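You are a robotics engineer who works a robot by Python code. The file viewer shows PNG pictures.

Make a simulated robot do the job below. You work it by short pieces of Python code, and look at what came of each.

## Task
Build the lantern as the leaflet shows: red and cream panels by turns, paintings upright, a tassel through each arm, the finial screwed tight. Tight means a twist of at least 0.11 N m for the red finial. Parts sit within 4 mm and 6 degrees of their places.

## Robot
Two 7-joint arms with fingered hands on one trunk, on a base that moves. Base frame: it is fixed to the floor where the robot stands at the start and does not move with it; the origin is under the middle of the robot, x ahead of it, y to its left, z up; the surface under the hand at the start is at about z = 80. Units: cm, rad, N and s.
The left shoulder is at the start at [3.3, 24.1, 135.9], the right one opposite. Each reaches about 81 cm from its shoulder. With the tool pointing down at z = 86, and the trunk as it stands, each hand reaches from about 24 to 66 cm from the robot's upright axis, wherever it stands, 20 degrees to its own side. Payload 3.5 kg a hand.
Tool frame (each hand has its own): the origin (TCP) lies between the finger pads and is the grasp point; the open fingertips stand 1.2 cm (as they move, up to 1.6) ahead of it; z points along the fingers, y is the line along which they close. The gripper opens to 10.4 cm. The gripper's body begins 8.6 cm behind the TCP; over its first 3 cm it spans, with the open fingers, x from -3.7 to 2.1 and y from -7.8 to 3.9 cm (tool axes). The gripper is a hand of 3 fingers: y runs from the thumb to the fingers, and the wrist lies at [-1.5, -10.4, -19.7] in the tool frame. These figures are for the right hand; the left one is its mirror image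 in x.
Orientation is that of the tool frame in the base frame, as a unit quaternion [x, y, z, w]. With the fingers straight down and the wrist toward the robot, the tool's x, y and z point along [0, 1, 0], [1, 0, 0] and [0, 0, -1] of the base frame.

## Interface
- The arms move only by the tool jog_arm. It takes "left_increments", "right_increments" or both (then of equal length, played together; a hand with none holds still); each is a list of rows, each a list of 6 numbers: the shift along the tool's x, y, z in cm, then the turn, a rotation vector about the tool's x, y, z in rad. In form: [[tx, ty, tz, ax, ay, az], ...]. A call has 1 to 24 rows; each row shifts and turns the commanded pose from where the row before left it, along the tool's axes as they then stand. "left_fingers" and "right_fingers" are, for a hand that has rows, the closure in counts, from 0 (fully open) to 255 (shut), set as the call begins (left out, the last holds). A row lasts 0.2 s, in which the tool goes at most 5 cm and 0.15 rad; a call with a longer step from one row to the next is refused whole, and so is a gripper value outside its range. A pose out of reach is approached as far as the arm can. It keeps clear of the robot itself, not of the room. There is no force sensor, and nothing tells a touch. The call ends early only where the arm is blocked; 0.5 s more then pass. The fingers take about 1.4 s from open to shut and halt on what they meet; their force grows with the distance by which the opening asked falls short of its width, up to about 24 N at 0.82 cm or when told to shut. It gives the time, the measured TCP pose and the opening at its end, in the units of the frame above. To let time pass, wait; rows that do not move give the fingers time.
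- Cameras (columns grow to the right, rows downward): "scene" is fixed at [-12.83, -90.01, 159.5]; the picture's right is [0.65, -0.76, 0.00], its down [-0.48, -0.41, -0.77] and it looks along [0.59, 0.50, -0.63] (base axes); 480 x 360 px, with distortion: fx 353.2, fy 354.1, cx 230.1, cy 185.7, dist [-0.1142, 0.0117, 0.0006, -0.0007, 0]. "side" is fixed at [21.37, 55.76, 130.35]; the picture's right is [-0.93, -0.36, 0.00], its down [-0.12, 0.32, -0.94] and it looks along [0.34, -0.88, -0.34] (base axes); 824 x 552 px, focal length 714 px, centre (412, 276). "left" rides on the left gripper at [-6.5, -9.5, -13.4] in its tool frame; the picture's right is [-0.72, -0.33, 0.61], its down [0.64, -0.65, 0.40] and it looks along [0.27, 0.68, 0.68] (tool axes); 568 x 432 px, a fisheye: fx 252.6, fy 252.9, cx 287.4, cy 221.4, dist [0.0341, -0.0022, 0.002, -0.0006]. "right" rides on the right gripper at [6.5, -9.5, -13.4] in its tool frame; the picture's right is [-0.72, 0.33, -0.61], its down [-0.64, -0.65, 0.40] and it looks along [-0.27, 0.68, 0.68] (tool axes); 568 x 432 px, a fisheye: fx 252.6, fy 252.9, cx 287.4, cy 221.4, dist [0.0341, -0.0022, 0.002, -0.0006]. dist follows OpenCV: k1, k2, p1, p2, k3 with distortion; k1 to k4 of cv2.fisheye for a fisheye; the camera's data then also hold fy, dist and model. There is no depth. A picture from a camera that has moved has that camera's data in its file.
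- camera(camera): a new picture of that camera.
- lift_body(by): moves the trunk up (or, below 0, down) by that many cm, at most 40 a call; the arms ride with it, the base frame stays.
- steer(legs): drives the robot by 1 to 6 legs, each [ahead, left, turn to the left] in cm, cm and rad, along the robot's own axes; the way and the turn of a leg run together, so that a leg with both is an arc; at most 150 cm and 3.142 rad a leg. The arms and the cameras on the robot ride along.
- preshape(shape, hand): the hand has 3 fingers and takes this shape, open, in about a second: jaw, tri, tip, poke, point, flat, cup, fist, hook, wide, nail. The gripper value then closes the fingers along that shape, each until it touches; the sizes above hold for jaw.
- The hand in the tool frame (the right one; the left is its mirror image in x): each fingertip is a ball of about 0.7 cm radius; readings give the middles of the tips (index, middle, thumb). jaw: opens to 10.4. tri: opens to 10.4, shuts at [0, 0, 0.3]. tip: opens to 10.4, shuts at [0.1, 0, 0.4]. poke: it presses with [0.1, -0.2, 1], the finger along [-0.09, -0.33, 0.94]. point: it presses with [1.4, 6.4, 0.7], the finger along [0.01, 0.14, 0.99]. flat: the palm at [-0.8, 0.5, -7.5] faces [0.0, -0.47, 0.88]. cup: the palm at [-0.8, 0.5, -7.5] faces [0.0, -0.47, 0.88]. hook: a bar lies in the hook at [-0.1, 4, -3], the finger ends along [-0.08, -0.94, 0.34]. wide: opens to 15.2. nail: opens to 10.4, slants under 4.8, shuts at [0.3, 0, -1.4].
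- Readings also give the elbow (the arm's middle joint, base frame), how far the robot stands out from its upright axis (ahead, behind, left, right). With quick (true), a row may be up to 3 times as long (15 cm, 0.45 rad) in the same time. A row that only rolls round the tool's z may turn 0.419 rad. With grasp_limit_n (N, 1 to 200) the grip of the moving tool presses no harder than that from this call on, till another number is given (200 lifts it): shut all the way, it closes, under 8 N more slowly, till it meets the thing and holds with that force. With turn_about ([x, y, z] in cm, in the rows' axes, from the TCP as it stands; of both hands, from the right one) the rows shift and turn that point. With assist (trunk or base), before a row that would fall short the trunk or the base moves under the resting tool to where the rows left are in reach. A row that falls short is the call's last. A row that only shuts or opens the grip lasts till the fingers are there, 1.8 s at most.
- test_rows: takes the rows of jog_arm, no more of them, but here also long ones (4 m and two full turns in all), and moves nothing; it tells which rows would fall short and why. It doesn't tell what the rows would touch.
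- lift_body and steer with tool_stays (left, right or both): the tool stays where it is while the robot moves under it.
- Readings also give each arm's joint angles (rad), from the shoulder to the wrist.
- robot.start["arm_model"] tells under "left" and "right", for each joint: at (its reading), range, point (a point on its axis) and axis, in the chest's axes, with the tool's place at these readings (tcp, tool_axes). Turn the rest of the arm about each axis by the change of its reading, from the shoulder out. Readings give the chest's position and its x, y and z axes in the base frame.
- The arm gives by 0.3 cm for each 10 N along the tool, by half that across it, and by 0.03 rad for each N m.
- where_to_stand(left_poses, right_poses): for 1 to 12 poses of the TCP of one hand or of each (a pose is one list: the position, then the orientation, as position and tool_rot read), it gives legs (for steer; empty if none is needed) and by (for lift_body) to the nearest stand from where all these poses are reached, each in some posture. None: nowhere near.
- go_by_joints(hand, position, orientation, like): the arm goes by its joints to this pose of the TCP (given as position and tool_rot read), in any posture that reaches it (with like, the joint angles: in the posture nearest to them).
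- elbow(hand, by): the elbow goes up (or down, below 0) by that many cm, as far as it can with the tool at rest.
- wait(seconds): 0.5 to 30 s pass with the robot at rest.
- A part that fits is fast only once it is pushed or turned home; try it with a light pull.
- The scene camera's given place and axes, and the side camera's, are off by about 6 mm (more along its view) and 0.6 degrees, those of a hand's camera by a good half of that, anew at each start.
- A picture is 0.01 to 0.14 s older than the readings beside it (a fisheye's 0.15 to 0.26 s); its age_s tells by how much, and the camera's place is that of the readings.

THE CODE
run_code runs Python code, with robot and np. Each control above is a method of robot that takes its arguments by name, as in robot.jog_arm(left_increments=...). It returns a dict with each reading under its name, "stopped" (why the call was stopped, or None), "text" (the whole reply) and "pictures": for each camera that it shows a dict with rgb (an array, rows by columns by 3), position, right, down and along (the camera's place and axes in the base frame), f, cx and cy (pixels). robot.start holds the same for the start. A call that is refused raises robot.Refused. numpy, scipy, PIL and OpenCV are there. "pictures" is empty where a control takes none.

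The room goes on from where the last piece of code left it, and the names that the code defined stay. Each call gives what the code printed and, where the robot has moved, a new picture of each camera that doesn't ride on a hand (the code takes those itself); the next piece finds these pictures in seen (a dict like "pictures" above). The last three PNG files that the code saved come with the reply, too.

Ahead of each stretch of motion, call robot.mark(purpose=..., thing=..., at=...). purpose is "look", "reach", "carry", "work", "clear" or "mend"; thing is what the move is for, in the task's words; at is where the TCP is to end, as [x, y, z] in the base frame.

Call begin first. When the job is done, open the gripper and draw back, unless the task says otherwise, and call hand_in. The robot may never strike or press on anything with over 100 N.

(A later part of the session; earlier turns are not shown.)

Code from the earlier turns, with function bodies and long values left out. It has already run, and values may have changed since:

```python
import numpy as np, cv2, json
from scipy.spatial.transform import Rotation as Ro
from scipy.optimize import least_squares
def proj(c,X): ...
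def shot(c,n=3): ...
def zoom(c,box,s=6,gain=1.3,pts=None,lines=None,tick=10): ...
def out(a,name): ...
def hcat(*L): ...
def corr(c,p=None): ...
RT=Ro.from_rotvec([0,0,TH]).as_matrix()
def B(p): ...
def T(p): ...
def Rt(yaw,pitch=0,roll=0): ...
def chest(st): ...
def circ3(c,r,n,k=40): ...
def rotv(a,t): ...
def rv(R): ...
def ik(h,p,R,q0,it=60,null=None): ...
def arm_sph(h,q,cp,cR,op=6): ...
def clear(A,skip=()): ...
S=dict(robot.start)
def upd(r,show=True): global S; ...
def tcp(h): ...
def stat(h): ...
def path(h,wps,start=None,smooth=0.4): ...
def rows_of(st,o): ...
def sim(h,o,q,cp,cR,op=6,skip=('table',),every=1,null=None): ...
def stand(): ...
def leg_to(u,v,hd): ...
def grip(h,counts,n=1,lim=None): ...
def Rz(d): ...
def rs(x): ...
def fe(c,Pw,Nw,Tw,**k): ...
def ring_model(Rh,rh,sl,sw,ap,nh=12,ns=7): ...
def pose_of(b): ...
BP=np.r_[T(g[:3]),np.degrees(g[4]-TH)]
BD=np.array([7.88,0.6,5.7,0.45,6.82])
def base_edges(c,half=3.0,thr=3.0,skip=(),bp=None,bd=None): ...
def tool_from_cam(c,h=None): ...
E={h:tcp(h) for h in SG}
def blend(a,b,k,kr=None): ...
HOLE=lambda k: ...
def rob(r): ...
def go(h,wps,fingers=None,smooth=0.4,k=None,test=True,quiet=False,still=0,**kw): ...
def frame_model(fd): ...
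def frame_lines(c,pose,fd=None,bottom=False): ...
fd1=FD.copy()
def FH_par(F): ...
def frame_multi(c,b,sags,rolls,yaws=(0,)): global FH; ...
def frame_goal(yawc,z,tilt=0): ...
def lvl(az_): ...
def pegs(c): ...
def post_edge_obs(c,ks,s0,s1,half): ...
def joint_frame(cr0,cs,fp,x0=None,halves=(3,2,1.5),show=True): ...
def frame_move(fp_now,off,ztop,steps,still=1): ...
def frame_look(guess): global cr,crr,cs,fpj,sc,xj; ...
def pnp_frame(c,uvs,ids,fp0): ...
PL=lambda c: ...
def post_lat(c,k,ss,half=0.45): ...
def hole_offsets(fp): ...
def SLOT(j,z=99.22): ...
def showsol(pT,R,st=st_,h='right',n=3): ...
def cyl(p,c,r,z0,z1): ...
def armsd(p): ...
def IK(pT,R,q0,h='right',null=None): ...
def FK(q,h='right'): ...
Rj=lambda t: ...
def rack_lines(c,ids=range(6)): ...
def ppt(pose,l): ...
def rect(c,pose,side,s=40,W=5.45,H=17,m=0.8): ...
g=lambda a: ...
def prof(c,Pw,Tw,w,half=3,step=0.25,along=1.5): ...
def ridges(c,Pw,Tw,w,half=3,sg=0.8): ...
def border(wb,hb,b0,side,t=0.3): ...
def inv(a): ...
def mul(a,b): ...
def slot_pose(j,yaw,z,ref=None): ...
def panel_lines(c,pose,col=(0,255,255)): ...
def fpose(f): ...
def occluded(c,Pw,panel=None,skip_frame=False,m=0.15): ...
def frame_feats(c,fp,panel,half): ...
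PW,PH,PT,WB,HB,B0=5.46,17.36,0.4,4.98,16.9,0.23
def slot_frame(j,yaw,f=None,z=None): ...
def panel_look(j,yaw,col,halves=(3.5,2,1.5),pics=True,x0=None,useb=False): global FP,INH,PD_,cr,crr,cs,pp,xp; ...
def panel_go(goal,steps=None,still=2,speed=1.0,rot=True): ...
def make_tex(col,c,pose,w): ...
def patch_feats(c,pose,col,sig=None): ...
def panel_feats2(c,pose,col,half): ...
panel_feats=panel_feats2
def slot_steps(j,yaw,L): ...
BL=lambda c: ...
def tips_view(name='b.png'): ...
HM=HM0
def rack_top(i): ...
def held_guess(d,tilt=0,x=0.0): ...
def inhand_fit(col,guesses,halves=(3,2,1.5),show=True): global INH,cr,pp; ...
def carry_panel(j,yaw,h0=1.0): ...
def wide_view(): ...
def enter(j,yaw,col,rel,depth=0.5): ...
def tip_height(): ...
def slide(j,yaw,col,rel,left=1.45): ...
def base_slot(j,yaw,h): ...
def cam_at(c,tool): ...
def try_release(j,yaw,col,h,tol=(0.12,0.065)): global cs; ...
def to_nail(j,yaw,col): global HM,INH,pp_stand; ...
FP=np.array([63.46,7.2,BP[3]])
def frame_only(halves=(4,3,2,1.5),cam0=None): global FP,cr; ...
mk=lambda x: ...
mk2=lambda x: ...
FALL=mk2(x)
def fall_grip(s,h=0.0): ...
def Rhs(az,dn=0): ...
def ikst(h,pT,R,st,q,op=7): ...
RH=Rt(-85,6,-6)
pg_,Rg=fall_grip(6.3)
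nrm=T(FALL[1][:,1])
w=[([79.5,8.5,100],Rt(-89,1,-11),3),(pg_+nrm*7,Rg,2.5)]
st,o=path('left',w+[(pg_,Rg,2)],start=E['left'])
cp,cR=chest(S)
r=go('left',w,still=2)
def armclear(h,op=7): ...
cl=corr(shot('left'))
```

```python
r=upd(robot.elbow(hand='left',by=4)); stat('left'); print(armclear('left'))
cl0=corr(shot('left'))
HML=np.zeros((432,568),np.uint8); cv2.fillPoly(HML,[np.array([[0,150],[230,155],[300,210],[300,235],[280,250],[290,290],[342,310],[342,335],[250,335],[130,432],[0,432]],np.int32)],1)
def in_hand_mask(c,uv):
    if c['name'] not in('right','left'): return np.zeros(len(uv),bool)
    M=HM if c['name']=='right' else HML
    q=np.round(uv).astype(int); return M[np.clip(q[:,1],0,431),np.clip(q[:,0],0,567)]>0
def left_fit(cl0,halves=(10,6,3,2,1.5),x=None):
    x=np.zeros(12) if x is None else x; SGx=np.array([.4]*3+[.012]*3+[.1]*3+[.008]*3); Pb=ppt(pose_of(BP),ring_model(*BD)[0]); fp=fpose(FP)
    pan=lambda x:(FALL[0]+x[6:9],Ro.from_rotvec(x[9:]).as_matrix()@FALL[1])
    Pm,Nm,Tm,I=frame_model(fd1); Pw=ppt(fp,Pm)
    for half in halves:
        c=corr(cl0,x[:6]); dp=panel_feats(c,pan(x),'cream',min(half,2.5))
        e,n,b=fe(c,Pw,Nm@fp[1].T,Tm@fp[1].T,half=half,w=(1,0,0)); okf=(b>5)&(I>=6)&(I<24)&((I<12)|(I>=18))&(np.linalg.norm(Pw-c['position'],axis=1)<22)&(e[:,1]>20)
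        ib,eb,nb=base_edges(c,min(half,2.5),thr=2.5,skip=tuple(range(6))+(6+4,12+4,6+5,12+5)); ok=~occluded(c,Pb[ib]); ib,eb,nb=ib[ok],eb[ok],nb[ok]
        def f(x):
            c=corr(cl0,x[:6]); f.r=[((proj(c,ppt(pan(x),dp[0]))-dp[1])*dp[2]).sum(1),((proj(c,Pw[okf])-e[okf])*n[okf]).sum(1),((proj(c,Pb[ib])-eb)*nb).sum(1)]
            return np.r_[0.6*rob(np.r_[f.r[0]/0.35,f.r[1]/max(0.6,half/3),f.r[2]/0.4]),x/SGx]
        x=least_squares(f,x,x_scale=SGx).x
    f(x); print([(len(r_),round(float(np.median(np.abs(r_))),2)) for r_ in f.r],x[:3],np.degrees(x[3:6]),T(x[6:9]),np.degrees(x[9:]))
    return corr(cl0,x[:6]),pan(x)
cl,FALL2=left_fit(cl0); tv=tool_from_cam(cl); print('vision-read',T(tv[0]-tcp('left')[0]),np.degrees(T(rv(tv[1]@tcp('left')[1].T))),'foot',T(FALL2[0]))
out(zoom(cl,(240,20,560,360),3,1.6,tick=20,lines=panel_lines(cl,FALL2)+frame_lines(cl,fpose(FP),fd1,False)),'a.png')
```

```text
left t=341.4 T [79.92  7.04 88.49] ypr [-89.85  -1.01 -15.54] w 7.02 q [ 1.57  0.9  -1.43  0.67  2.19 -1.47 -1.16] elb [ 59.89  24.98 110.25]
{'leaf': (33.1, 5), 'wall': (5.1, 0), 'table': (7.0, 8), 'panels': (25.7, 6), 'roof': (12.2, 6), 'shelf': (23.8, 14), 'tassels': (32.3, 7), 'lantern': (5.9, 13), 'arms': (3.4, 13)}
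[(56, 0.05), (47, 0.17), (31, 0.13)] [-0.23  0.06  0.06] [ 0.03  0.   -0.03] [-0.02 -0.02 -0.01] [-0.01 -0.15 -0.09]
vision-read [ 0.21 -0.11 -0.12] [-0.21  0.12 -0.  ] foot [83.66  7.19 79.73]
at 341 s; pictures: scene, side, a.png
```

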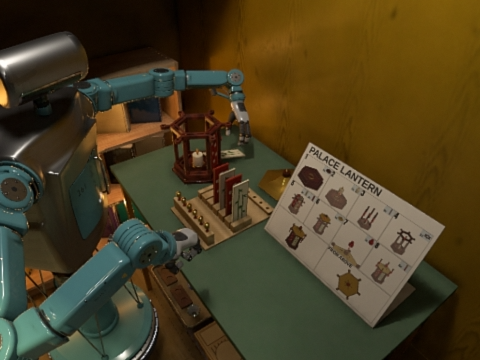

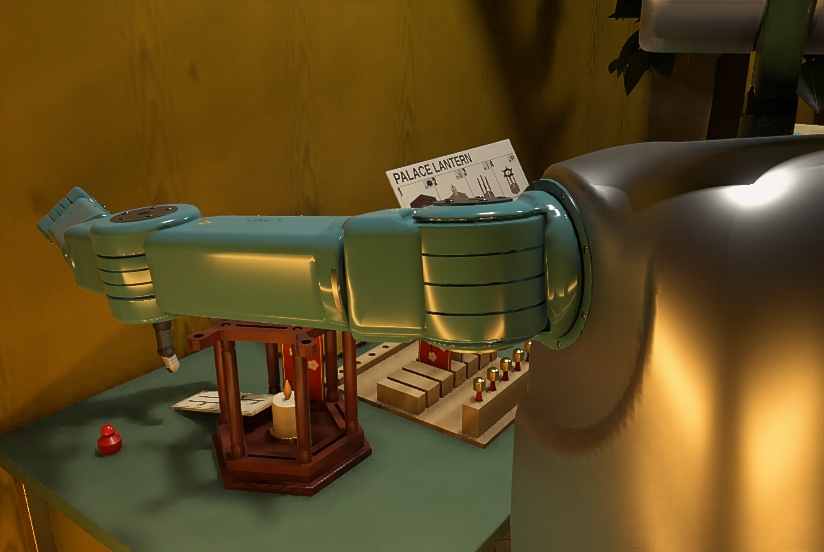

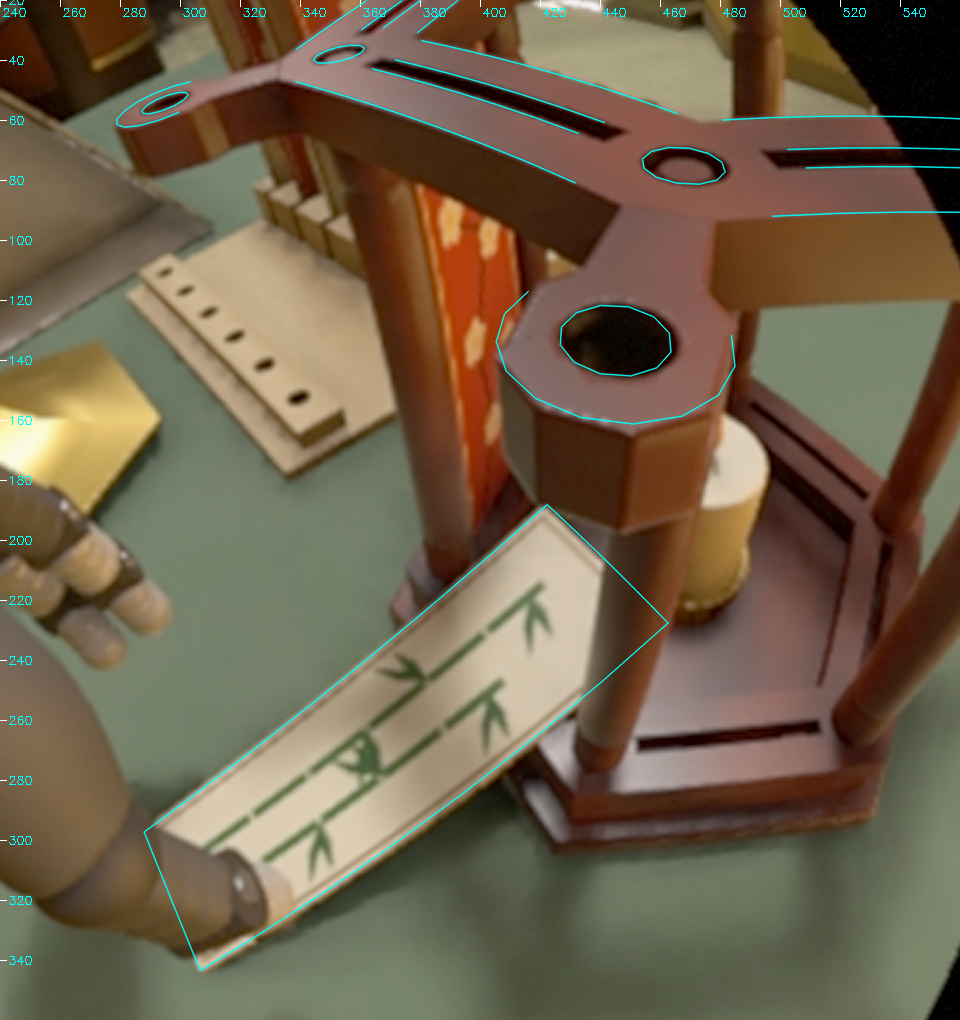

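```python
FALL=FALL2; E['left']=tv
pg_,Rg=fall_grip(6.5,0.05)
r=go('left',[(pg_,Rg,1.8)],smooth=0.2,still=2,k=0); print(armclear('left'))
cl0=cam_at(corr(shot('left')),E['left']); cs=corr(shot('side')); sc=corr(shot('scene'))
tips=ppt(E['left'],S['left_fingertips']); BL=lambda c:[(proj(c,circ3(t,0.7,t-c['position'])),(0,255,0)) for t in tips]
out(hcat(zoom(cl0,(200,130,440,360),3,1.6,lines=panel_lines(cl0,FALL)+BL(cl0)),zoom(cs,(160,350,260,440),7,1.6,lines=BL(cs)+panel_lines(cs,FALL))),'a.png')
out(zoom(sc,(210,130,260,170),14,1.8,lines=BL(sc)),'b.png')
```

```text
left t=342.9 aim [77.49  7.15 81.8 ] read-aim [-0.38  0.28  0.06] [0.14 0.38 0.07] w 7.02 q [ 1.42  0.98 -1.46  0.85  2.25 -1.3  -1.18] elb [ 58.71  27.63 107.59]
{'leaf': (33.8, 5), 'wall': (7.5, 0), 'table': (0.4, 8), 'panels': (24.1, 6), 'roof': (11.0, 6), 'shelf': (21.1, 14), 'tassels': (29.9, 7), 'lantern': (3.1, 13), 'arms': (1.0, 13)}
at 343 s; pictures: scene, side, a.png, b.png
```

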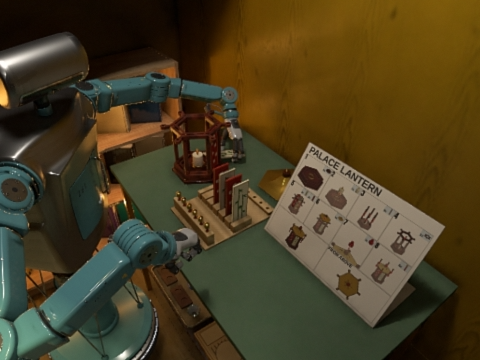

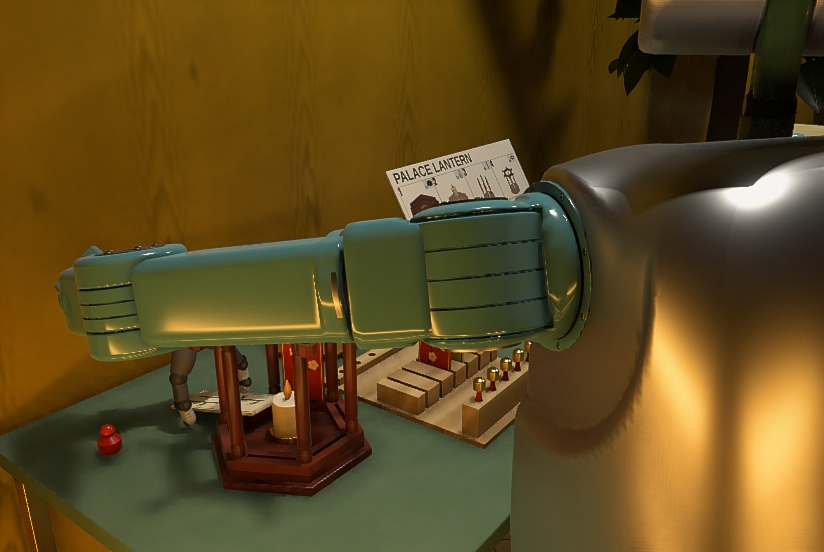

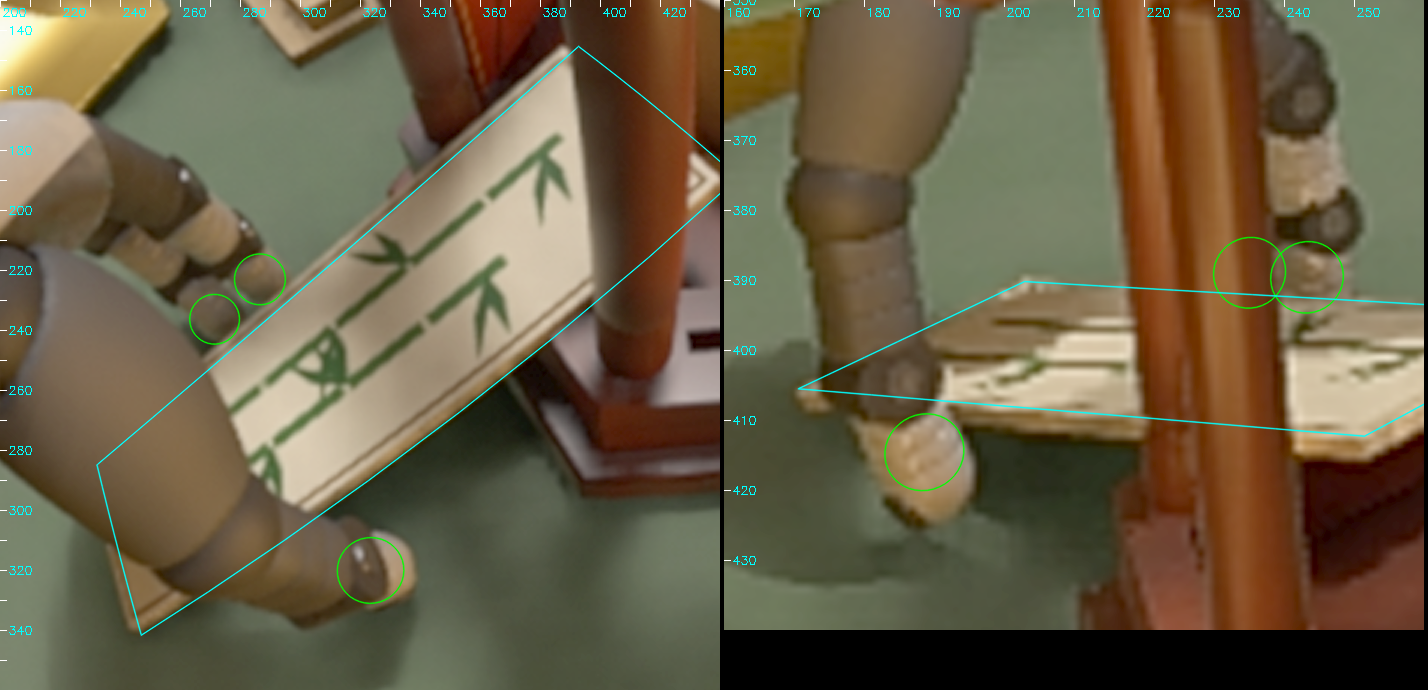

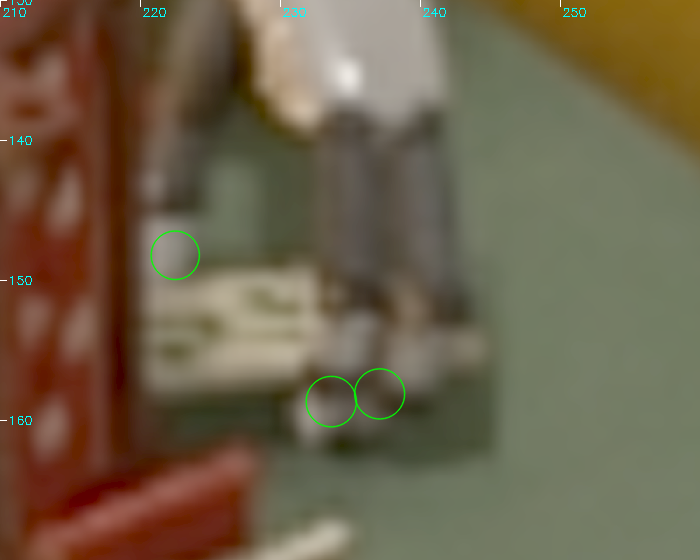

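```python
def left_panel(cl0,pose,halves=(4,2.5,1.5)):
    x=np.zeros(6); mk=lambda x:(pose[0]+x[:3],Ro.from_rotvec(x[3:]).as_matrix()@pose[1])
    for half in halves:
        dp=panel_feats(cl0,mk(x),'cream',half)
        f=lambda x:np.r_[0.6*rob(((proj(cl0,ppt(mk(x),dp[0]))-dp[1])*dp[2]).sum(1)/0.35),x/[.5,.5,.5,.05,.05,.05]]
        so=least_squares(f,x,x_scale=[.5,.5,.5,.05,.05,.05]); x=so.x
    rel=mul(inv(tool_from_cam(cl0)),mk(x)); print(len(dp[0]),np.median(np.abs(so.fun))/0.6*0.35,'grip point in panel',inv(rel)[0],'panel axes in tool',np.round(rel[1].T,3).tolist())
    return rel
INL=left_panel(cl0,FALL)
E['left']=mul(FALL,inv(INL))
pg_,Rg=fall_grip(6.5,0.28); print(T(E['left'][0]),pg_)
r=go('left',[(pg_,Rg,1)],smooth=0.2,k=0)
r=grip('left',255*(1-5.1/10.36),n=2,lim=200)
cl0=cam_at(corr(shot('left')),E['left']); cs=corr(shot('side'))
INL=left_panel(cl0,FALL)
out(hcat(zoom(cl0,(200,130,440,360),3,1.6,lines=panel_lines(cl0,mul(E['left'],INL))),zoom(cs,(160,350,260,440),7,1.6,lines=panel_lines(cs,FALL))),'a.png')
```

```text
42 0.08613851775662534 grip point in panel [-0.22  0.13  6.63] panel axes in tool [[0.003, 1.0, -0.007], [-0.016, -0.007, -1.0], [-1.0, 0.003, 0.016]]
[77.32  7.38 81.68] [77.56  7.15 82.03]
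left t=343.6 aim [77.56  7.15 82.03] read-aim [-0.24 -0.21  0.21] [-0.09 -0.58 -0.  ] w 7.02 q [ 1.43  0.98 -1.46  0.86  2.24 -1.29 -1.17] elb [ 58.64  27.78 107.61]
left t=345.1 width 5.09 [[-0.61, 3.24, 0.34], [1.03, 3.27, 0.43], [-0.03, -3.35, 0.27]]
42 0.07091916835364506 grip point in panel [-0.04  0.59  6.52] panel axes in tool [[-0.008, 1.0, -0.007], [0.001, -0.007, -1.0], [-1.0, -0.008, -0.001]]
at 345 s; pictures: scene, side, a.png
```

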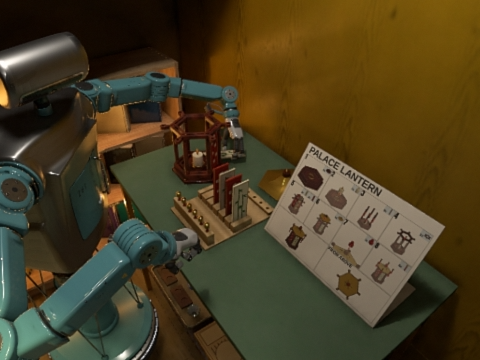

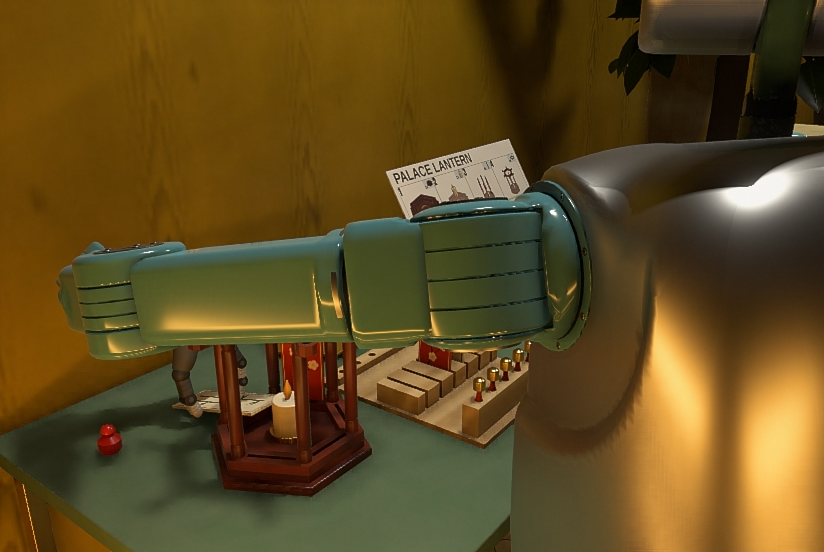

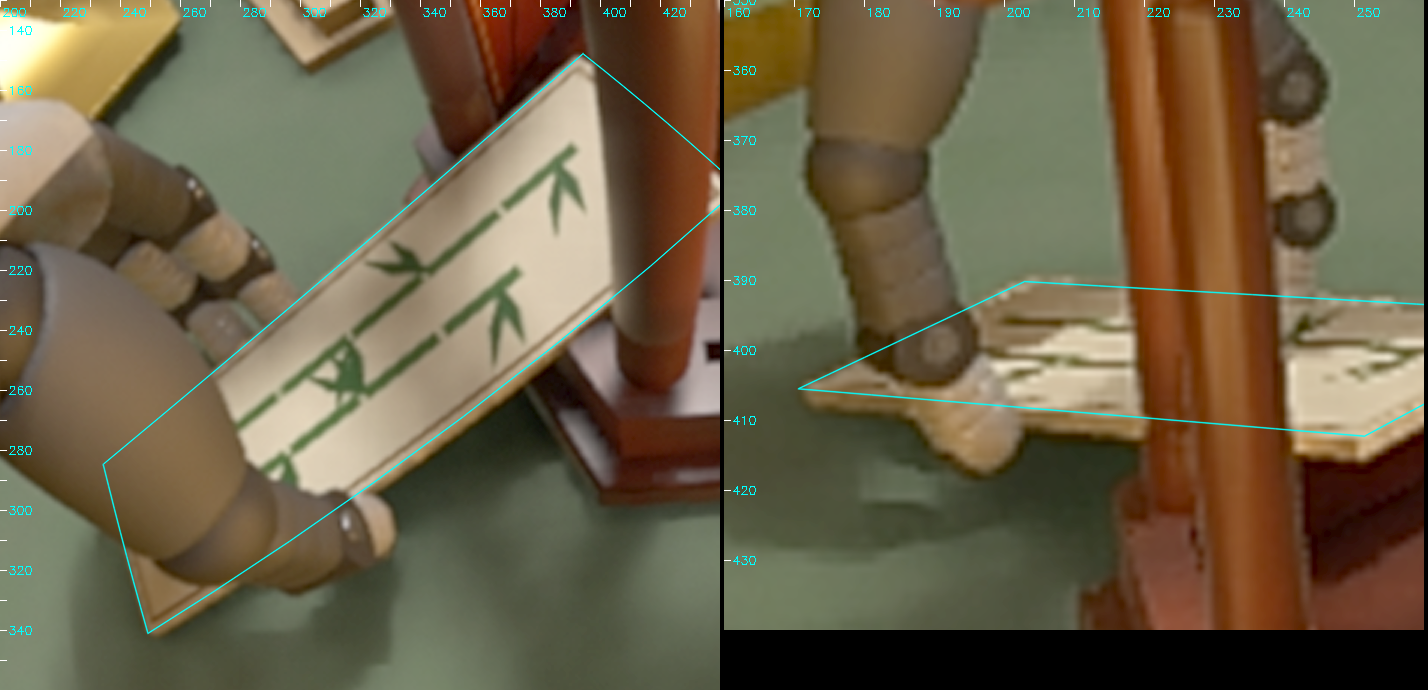

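```python
p=T(E['left'][0])
r=go('left',[(p+[0.5,0,1.0],None,0.6)],smooth=0.2,still=2,k=0); print(S['left_fingertips'])
cl0=cam_at(corr(shot('left')),E['left']); cs=corr(shot('side'))
INL=left_panel(cl0,mul(E['left'],INL))
out(hcat(zoom(cl0,(200,130,440,360),3,1.6,lines=panel_lines(cl0,mul(E['left'],INL))),zoom(cs,(160,350,260,440),7,1.6,lines=panel_lines(cs,FALL))),'a.png')
```

```text
left t=346.4 aim [78.06  7.15 83.03] read-aim [-0.2  -0.26  0.27] [-0.07 -0.69 -0.01] w 5.22 q [ 1.45  0.97 -1.45  0.83  2.23 -1.31 -1.17] elb [ 59.18  27.14 107.99]
[[-0.67, 3.29, 0.38], [1.03, 3.27, 0.43], [-0.03, -3.35, 0.27]]
25 0.26724756540876854 grip point in panel [0.08 0.72 6.44] panel axes in tool [[-0.024, 0.999, -0.022], [0.021, -0.021, -1.0], [-0.999, -0.025, -0.02]]
at 346 s; pictures: scene, side, a.png
```

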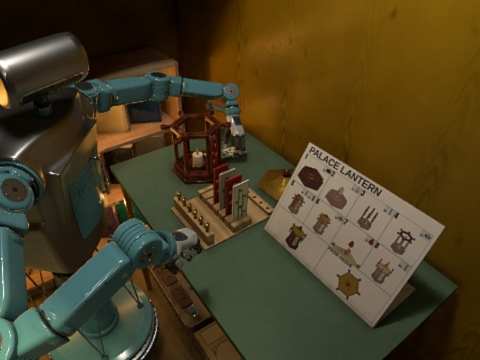

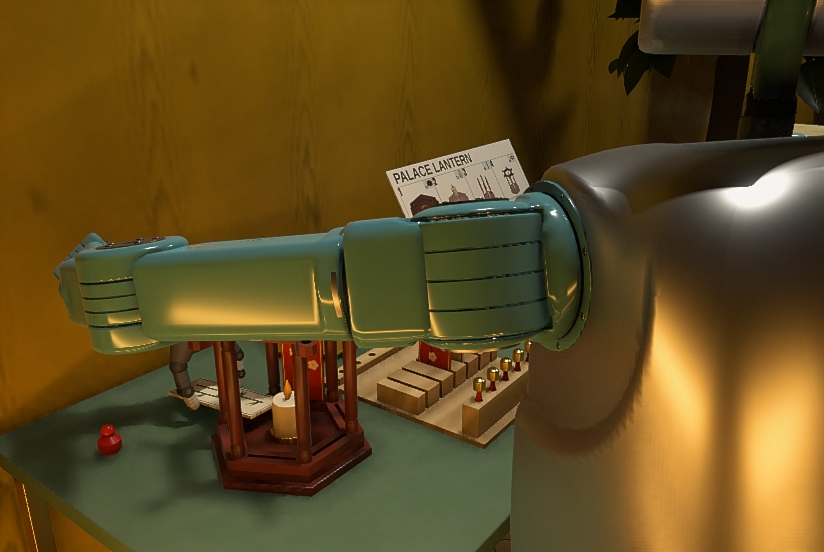

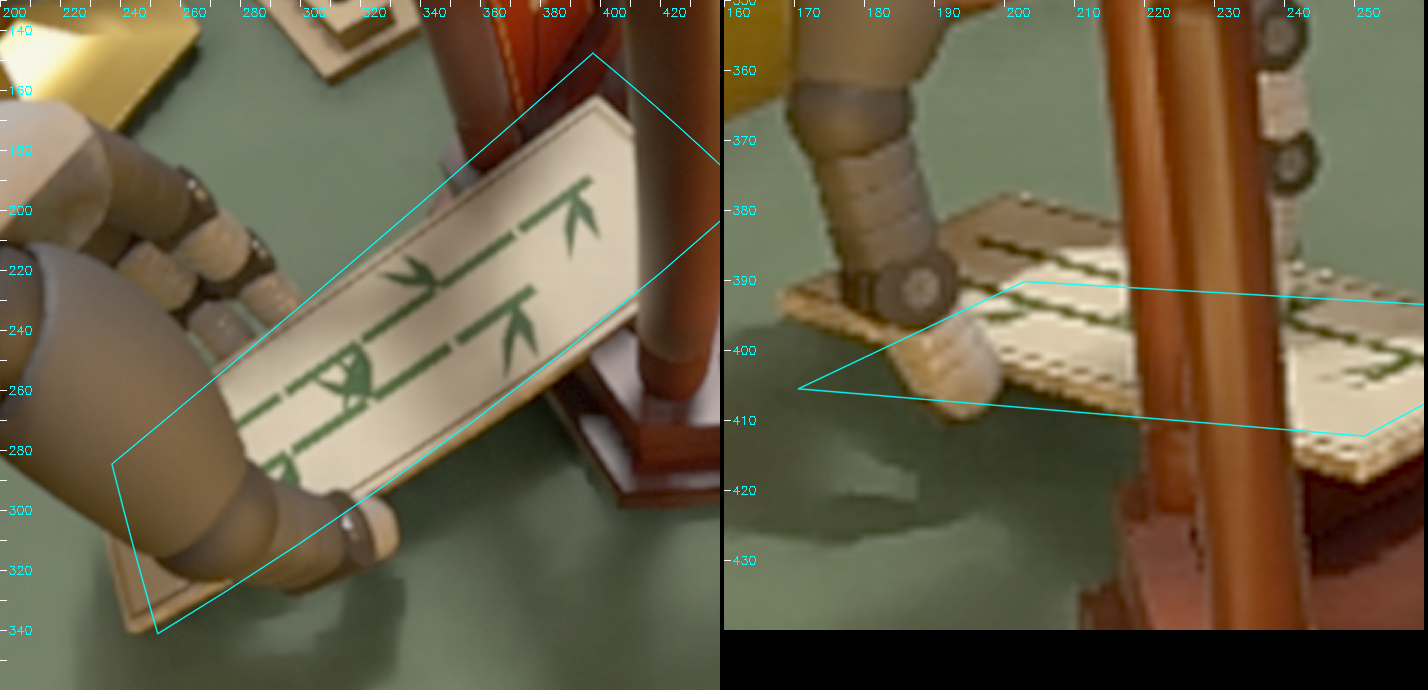

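```python
r=grip('left',255*(1-4.65/10.36),n=2)
g0=mul(INL,(np.array([0,0,6.5]),np.eye(3))); g0=mul(mul(g0,(np.zeros(3),rotv([1,0,0],np.radians(8)))),(np.array([0,0,-6.5]),np.eye(3)))
print('top in tool',ppt(g0,[0,0,PH]))
cl0=cam_at(corr(shot('left')),E['left']); INL=left_panel(cl0,mul(E['left'],g0),halves=(5,3,2,1.5))
p=T(E['left'][0])
r=go('left',[(p+[0.5,0,1.2],None,0.7)],smooth=0.2,still=2,k=0); print(S['left_fingertips'])
cl0=cam_at(corr(shot('left')),E['left']); cs=corr(shot('side'))
INL=left_panel(cl0,mul(E['left'],INL))
out(hcat(zoom(cl0,(200,130,440,360),3,1.6,lines=panel_lines(cl0,mul(E['left'],INL))),zoom(cs,(160,350,260,440),7,1.6,lines=panel_lines(cs,mul(E['left'],INL)))),'a.png')
```

```text
left t=347.5 width 4.94 [[-0.66, 3.17, 0.35], [1.03, 3.18, 0.43], [0.05, -3.28, 0.24]]
top in tool [[-10.86  -0.3    2.02]]
43 0.09399254026919256 grip point in panel [-0.03  0.66  6.43] panel axes in tool [[0.003, 1.0, 0.008], [-0.149, 0.009, -0.989], [-0.989, 0.002, 0.149]]
left t=348.7 aim [78.56  7.15 84.23] read-aim [-0.19 -0.12  0.23] [-0.07 -0.58  0.11] w 4.97 q [ 1.48  0.96 -1.45  0.81  2.22 -1.35 -1.16] elb [ 59.41  27.15 108.62]
[[-0.66, 3.17, 0.35], [0.96, 3.24, 0.32], [0.05, -3.28, 0.24]]
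47 0.13427320806261386 grip point in panel [0.02 0.53 6.38] panel axes in tool [[-0.02, 0.999, 0.042], [-0.148, 0.039, -0.988], [-0.989, -0.026, 0.147]]
at 349 s; pictures: scene, side, a.png
```

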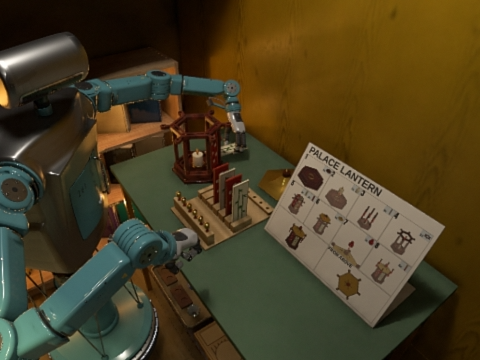

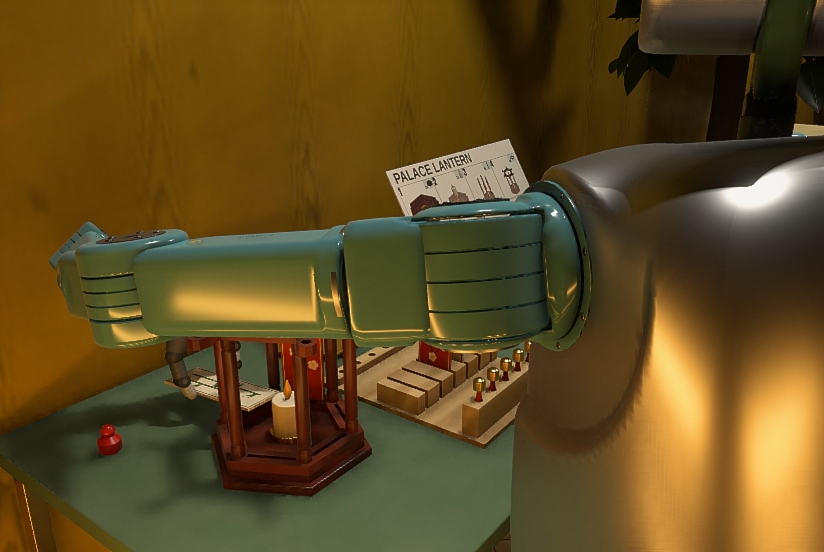

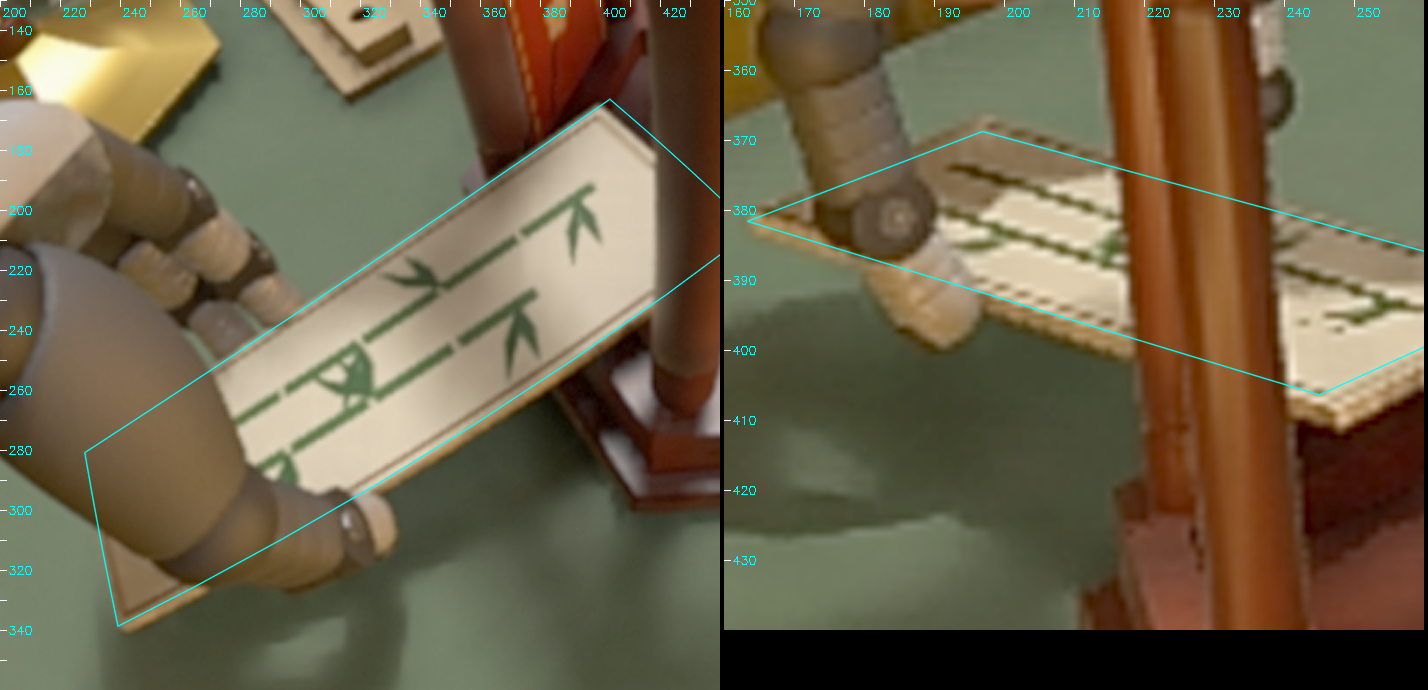

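```python
w=[([81.5,7.15,86],Rt(-90,0,-9),1.5),([84.6,7.15,88],Rt(-90,0,-1),1.5),([84.6,7.3,102],Rt(-90,0,-2),3),([72,22,106.5],Rt(-85,3,-6),3.2)]
st,o=path('left',w,start=E['left']); cp,cR=chest(S); print(len(o))
q=np.array(S['left_joint angles'])
PP=np.array([[x,0,z] for x in (-PW/2,0,PW/2) for z in (0,8,14,PH)])
def lantern_gap(Pw):
    p=T(Pw); an=np.radians(BP[3]-30+60*np.arange(6)); ap=((p[:,:2]-BP[:2])@np.c_[np.cos(an),np.sin(an)].T).max(1)
    d=[np.hypot(np.maximum(np.maximum(ap-8.12,5.62-ap),0),np.maximum(np.abs(p[:,2]-98.6)-0.6,0)),armsd(p)+0.4,np.hypot(np.maximum(ap-8.2,0),np.maximum(p[:,2]-83,0))]+[cyl(p,HOLE(k)[:2],0.8,83,98) for k in range(6)]
    return np.min(d)
for i,(p,R) in enumerate(o):
    q,e=ik('left',cR.T@(p-cp),cR.T@R,q); A=arm_sph('left',q,cp,cR,5); c=clear(A,('table',)); k=min(c,key=lambda k:c[k][0])
    if i%2==0: print(i,T(p),'e%.2f'%e,q,k,c[k],'panel gap %.1f'%lantern_gap(ppt(mul((p,R),INL),PP)),'top',T(ppt(mul((p,R),INL),[0,0,PH]))[0])
print(robot.test_rows(left_increments=rows_of(st,o))['text'][:100])
```

```text
18
0 [78.9   7.15 84.43] e0.00 [ 1.48  0.94 -1.44  0.76  2.22 -1.36 -1.18] arms (1.2, 13) panel gap 0.6 top [67.94  7.46 85.19]
2 [81.04  7.15 85.73] e0.00 [ 1.52  0.94 -1.44  0.74  2.19 -1.34 -1.22] arms (1.9, 13) panel gap 0.1 top [70.06  7.48 85.51]
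4 [83.5   7.15 87.34] e0.00 [ 1.56  0.94 -1.43  0.73  2.15 -1.29 -1.26] arms (2.9, 13) panel gap 1.7 top [72.61  7.48 85.93]
6 [84.6   7.19 91.32] e0.00 [ 1.65  0.95 -1.44  0.75  2.11 -1.32 -1.23] wall (5.2, 0) panel gap 2.8 top [73.78  7.52 89.41]
8 [84.6   7.25 97.19] e0.00 [ 1.78  0.94 -1.44  0.72  2.07 -1.44 -1.17] wall (5.0, 0) panel gap 2.8 top [73.77  7.58 95.37]
10 [ 83.61   8.45 101.96] e0.00 [ 1.88  0.98 -1.44  0.77  2.06 -1.52 -1.09] wall (5.9, 0) panel gap 1.5 top [ 72.76   8.7  100.25]
12 [ 79.9   12.78 103.68] e0.00 [ 1.9   1.21 -1.43  1.07  2.08 -1.53 -0.97] arms (6.0, 7) panel gap 2.9 top [ 69.01  12.73 102.19]
14 [ 75.93  17.41 105.1 ] e0.00 [ 1.93  1.41 -1.4   1.28  2.11 -1.56 -0.89] arms (5.0, 7) panel gap 4.6 top [ 65.02  17.05 103.84]
16 [ 72.54  21.36 106.31] e0.00 [ 1.96  1.56 -1.38  1.4   2.14 -1.62 -0.85] arms (7.1, 8) panel gap 6.4 top [ 61.62  20.73 105.26]
every row is in reach
left fingertips at the last pose, as now bent (base frame): [[73.6, -0.1, 106.
at 349 s; pictures: scene, side
```

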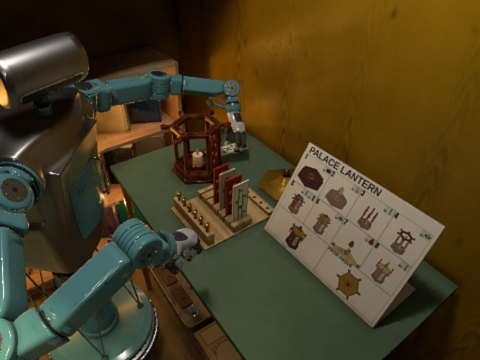

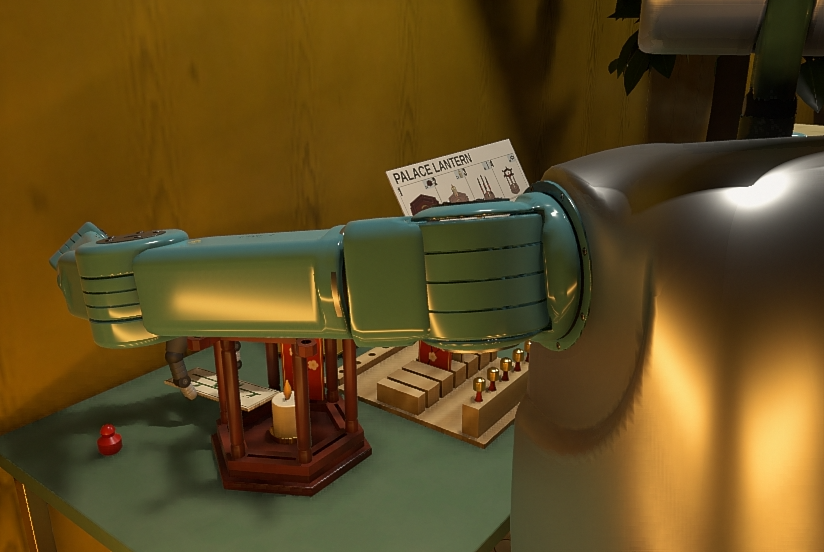

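```python
w=[([79.2,6.85,84.7],None,0.8),([81.5,6.82,86],Rt(-90,0,-9),1.4),([84.6,6.82,88],Rt(-90,0,-1),1.5),([84.6,7.0,103.5],Rt(-90,0,-3),3),([72,23,107],Rt(-85,3,-7),3.2)]
r=go('left',w,still=1,k=0.2); print(S['left_fingertips'])
cl0=cam_at(corr(shot('left')),E['left']); INL=left_panel(cl0,mul(E['left'],INL))
out(zoom(cl0,(160,100,520,380),3,1.6,lines=panel_lines(cl0,mul(E['left'],INL))),'a.png')
```

```text
left t=353.3 aim [ 72.  23. 107.] read-aim [-0.5   0.12 -0.02] [-0.53 -0.44  0.12] w 4.97 q [ 1.98  1.59 -1.35  1.4   2.15 -1.67 -0.84] elb [ 49.71  42.67 114.29]
[[-0.66, 3.17, 0.35], [0.96, 3.24, 0.32], [0.05, -3.28, 0.24]]
56 0.11508120984074735 grip point in panel [0.   0.55 6.41] panel axes in tool [[-0.024, 0.999, 0.045], [-0.154, 0.041, -0.987], [-0.988, -0.031, 0.153]]
at 353 s; pictures: scene, side, a.png
```

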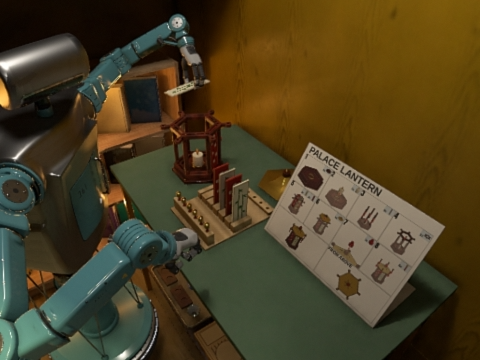

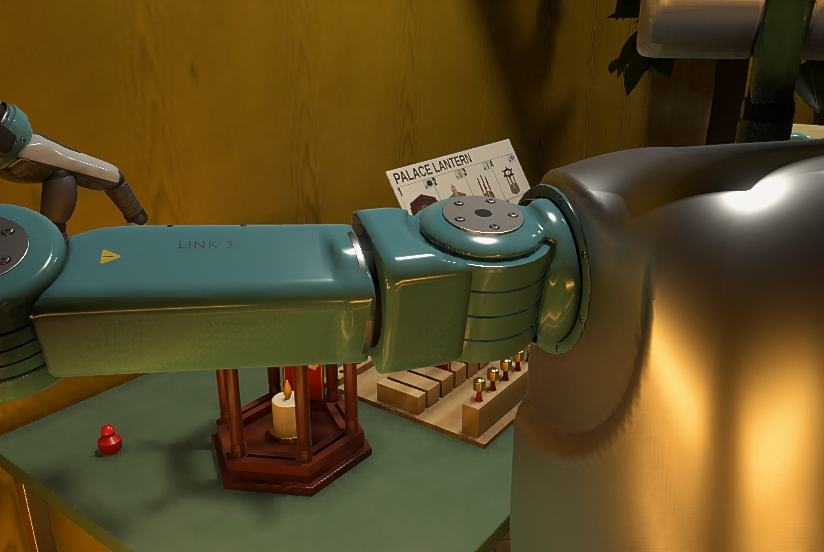

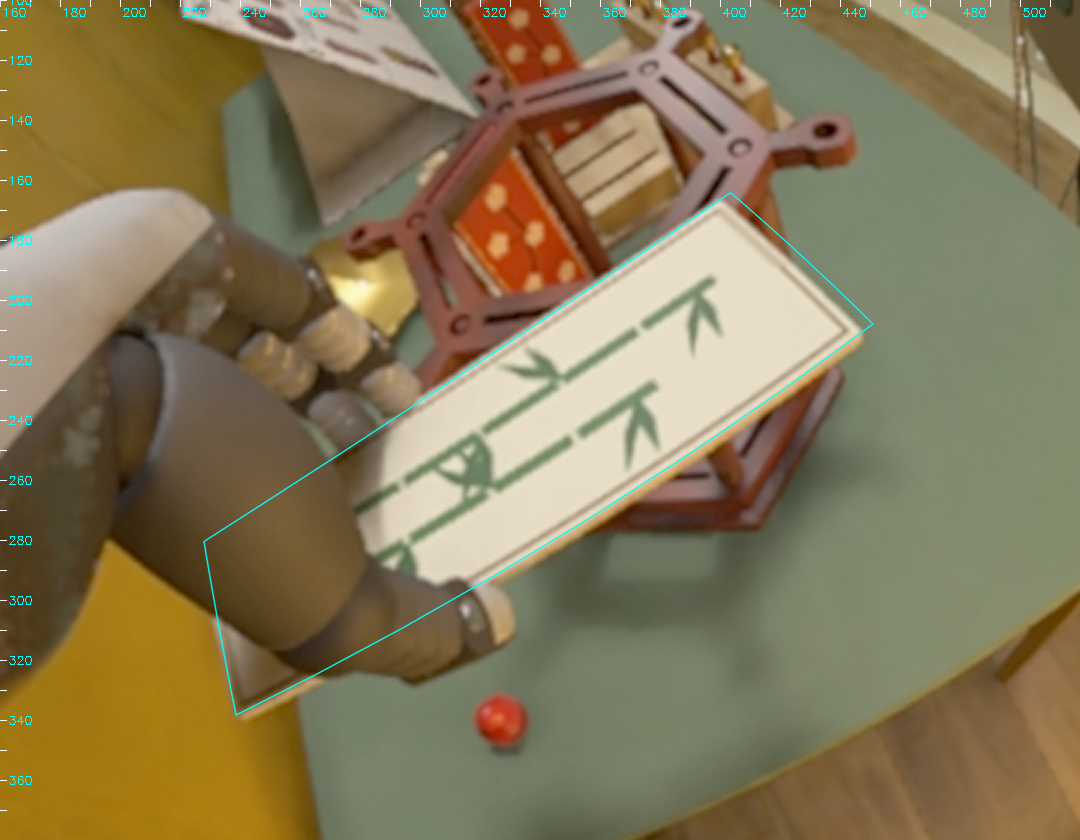

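```python
r=upd(robot.lift_body(by=22,tool_stays='left')); print(r['text'][-60:]); stat('left'); stat('right')
E['left']=blend(E['left'],tcp('left'),0.7)
HP=(B([53,19,100.5]),RT@Rz(110-90)); tl=mul(HP,inv(INL)); print(T(tl[0]),T(tl[1].T))
w=[(T(tl[0]),tl[1],3,0.12)]
st,o=path('left',w,start=E['left']); cp,cR=chest(S); print(len(o)); q=np.array(S['left_joint angles'])
for i,(p,R) in enumerate(o):
    q,e=ik('left',cR.T@(p-cp),cR.T@R,q); A=arm_sph('left',q,cp,cR,5); c=clear(A,('table',)); k=min(c,key=lambda k:c[k][0])
    if i%2==0: print(i,T(p),'e%.2f'%e,q,'elb',T(A[14,:3]),k,c[k],'panel gap %.1f'%lantern_gap(ppt(mul((p,R),INL),PP)))
print(robot.test_rows(left_increments=rows_of(st,o))['text'][:100])
for hd in (-25,-10,5,20): q=ikst('left',T(tl[0]),tl[1],(9.4,3,hd,0),q,5)
```

```text
, -0.0379], [0.7754, 0.6315, 0.0], [0.024, -0.0294, 0.9993]]
left t=357.1 T [ 71.39  23.1  106.99] ypr [-84.79   3.43  -6.5 ] w 4.99 q [ 1.51  1.44 -1.82  1.23  2.44 -1.1  -1.36] elb [ 48.43  42.58 134.81]
right t=357.1 T [ 32.3  -40.38 116.1 ] ypr [18.3   4.79  0.1 ] w 1.42 q [ 0.81  0.98 -0.56  1.94  1.45 -1.27 -0.25] elb [ -4.37 -44.32 124.46]
[ 52.81  19.52 106.91] [[ 0.03 -0.15 -0.99]
 [ 0.92  0.38 -0.03]
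 [ 0.38 -0.91  0.15]]
21
0 [ 71.25  23.05 106.97] e0.00 [ 1.5   1.46 -1.82  1.24  2.47 -1.09 -1.36] elb [ 48.52  42.75 134.35] lantern (8.5, 7) panel gap 7.4
2 [ 69.56  22.72 106.97] e0.00 [ 1.44  1.51 -1.84  1.27  2.68 -1.04 -1.37] elb [ 47.19  44.11 134.22] lantern (8.5, 7) panel gap 8.3
4 [ 67.59  22.35 106.96] e2.49 [ 1.42  1.58 -1.93  1.33  2.86 -0.99 -1.43] elb [ 45.65  45.51 134.26] arms (7.0, 7) panel gap 8.3
6 [ 65.62  21.97 106.95] e4.28 [ 2.22  1.75 -2.57  1.42  2.86 -0.95 -1.34] elb [ 42.27  47.67 131.49] arms (9.2, 12) panel gap 8.0
8 [ 63.65  21.59 106.95] e4.99 [ 2.33  1.99 -2.57  1.51  2.86 -0.92 -1.18] elb [ 37.47  49.03 126.83] arms (9.6, 12) panel gap 7.4
10 [ 61.68  21.22 106.94] e0.15 [ 2.5   2.34 -2.57  1.59  2.53 -0.95 -0.86] elb [ 30.84  47.02 118.73] shelf (5.6, 15) panel gap 5.5
12 [ 59.71  20.84 106.93] e0.00 [ 2.45  2.51 -2.55  1.69  2.59 -0.86 -0.81] elb [ 26.25  46.01 116.77] shelf (4.9, 15) panel gap 4.3
14 [ 57.74  20.46 106.92] e2.60 [ 2.35  2.57 -2.57  1.79  2.83 -0.73 -0.91] elb [ 23.3   46.34 117.41] shelf (5.0, 15) panel gap 3.8
16 [ 55.77  20.09 106.92] e7.39 [ 2.32  2.57 -2.57  1.9   2.86 -0.63 -0.94] elb [ 22.9   46.64 117.87] shelf (5.6, 15) panel gap 4.3
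18 [ 53.8   19.71 106.91] e13.66 [ 2.32  2.57 -2.57  2.    2.86 -0.55 -0.98] elb [ 22.81  46.7  117.98] shelf (6.3, 15) panel gap 5.3
20 [ 52.81  19.52 106.91] e17.13 [ 2.32  2.57 -2.57  2.05  2.86 -0.53 -1.01] elb [ 22.83  46.69 117.95] shelf (6.6, 15) panel gap 5.1
every row is in reach
left fingertips at the last pose, as now bent (base frame): [[59.2, 5.4, 107.5
(9.4, 3, -25, 0) [ 52.8  19.5 106.9] e16.91 [ 2.44  2.57 -2.57  2.08  2.86 -0.4  -0.88] elb [ 16.54  45.78 116.26] shelf (6.1, 14)
(9.4, 3, -10, 0) [ 52.8  19.5 106.9] e26.15 [ 2.58  2.57 -2.57  2.15  2.81 -0.26 -0.78] elb [  8.18  45.65 114.34] shelf (4.7, 15)
(9.4, 3, 5, 0) [ 52.8  19.5 106.9] e37.83 [ 2.68  2.57 -2.57  2.27  2.43 -0.14 -0.48] elb [ -0.61  44.08 113.28] shelf (5.2, 15)
(9.4, 3, 20, 0) [ 52.8  19.5 106.9] e52.35 [ 2.69  2.5  -2.57  2.51  2.38  0.11 -0.62] elb [-10.7   41.85 114.28] shelf (8.2, 15)
at 357 s; pictures: scene, side
```

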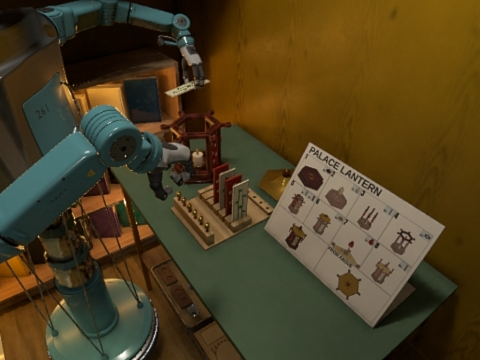

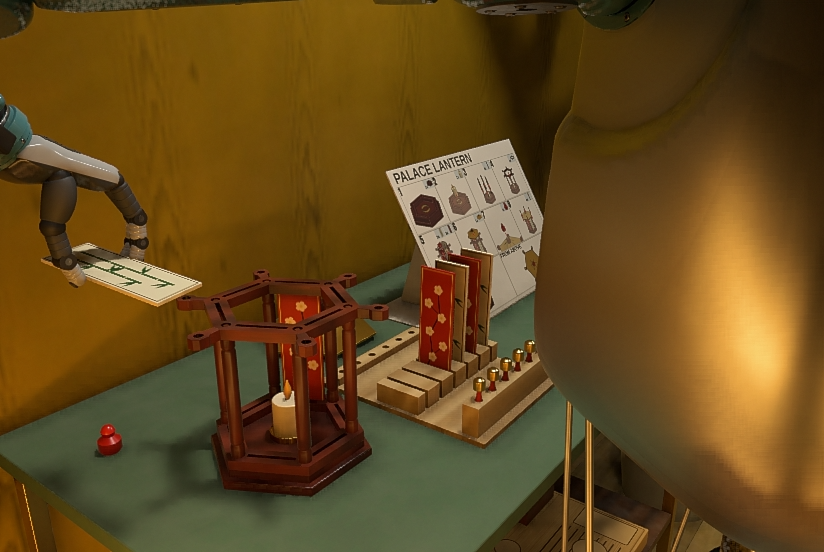

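```python
q=np.array(S['left_joint angles']); R1=Rt(-70,10,-6); P1=[55,22,107]
q=ikst('left',[63,22.5,107],Rt(-78,6,-6),(*stand(),0),q,5); q=ikst('left',P1,R1,(*stand(),0),q,5)
for hd in (-20,0,20.3): q=ikst('left',P1,R1,(9.4,2.5,hd,0),q,5)
stF=(9.4,1.7,20.3,0); q1=q.copy()
HP=(B([54,19.5,100.5]),RT@Rz(178.8-90)); tl=mul(HP,inv(INL)); print(T(tl[0]))
showsol(T(tl[0]),tl[1],stF,'left',4)
showsol([54,19.5,118],Rt(-1.2,3),stF,'right',2)
```

```text
(np.float64(9.30445587639391), np.float64(5.166188231591922), np.float64(-35.80676486907785), 0) [ 63.   22.5 107. ] e0.00 [ 1.5   1.74 -1.84  1.76  2.3  -0.81 -1.12] elb [ 41.53  48.8  135.42] arms (6.8, 8)
(np.float64(9.30445587639391), np.float64(5.166188231591922), np.float64(-35.80676486907785), 0) [ 55  22 107] e0.00 [ 1.44  2.01 -1.9   2.14  2.19 -0.54 -1.  ] elb [ 34.26  51.96 136.74] lantern (8.1, 8)
(9.4, 2.5, -20, 0) [ 55  22 107] e0.00 [ 1.45  1.59 -1.81  1.96  2.19 -0.61 -0.96] elb [ 32.95  51.66 134.87] lantern (8.1, 8)
(9.4, 2.5, 0, 0) [ 55  22 107] e0.00 [ 1.45  0.99 -1.73  1.64  2.21 -0.73 -0.96] elb [ 31.    50.3  132.51] lantern (8.1, 8)
(9.4, 2.5, 20.3, 0) [ 55  22 107] e0.00 [ 1.43  0.39 -1.66  1.14  2.28 -0.96 -1.13] elb [ 27.62  44.25 130.46] lantern (8.1, 8)
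[ 53.45  19.51 106.91]
   m 0.43 [ 0.45  0.07 -1.32  1.4   1.89  1.58  0.23] elb [ 16.28  29.09 108.5 ] body 19
   m 0.37 [ 0.51  0.08 -1.4   1.4   1.96  1.64  0.25] elb [ 17.43  29.85 109.17] body 20
   m 0.21 [ 0.04 -0.2  -0.71  1.4   1.28  1.05  0.22] elb [  8.7  18.9 106.7] body 11
   m 0.00 [-0.1  -0.4  -0.43  1.4   0.89  0.82  0.38] elb [  7.36  12.84 108.53] body 5
   m 0.12 [ 0.79  0.07 -1.78  1.4  -0.81 -1.89 -2.72] elb [ 23.22  31.86 113.47] body 21
   m 0.09 [ 0.45  0.07 -1.31  1.4  -1.26 -1.57 -2.91] elb [ 16.15  29.02 108.44] body 19
   m 0.07 [ 0.85  0.06 -1.86  1.4  -0.72 -1.94 -2.67] elb [ 24.39  31.88 114.53] body 21
   m 0.00 [-0.1  -0.4  -0.43  1.4  -2.25 -0.82 -2.76] elb [  7.34  12.84 108.53] body 5
   m 0.41 [ 1.85  0.06 -1.8   1.64 -1.99  1.6  -1.18] elb [ 48.02  -8.65 142.63] body 32
   m 0.00 [ 1.37  0.04 -1.27  1.64 -2.54  2.01 -1.52] elb [ 47.89  -8.16 129.54] body 32
   m 0.00 [ 1.37  0.04 -1.27  1.64  0.6  -2.01  1.62] elb [ 47.88  -8.16 129.53] body 32
at 357 s; pictures: none, as the robot has not moved
```

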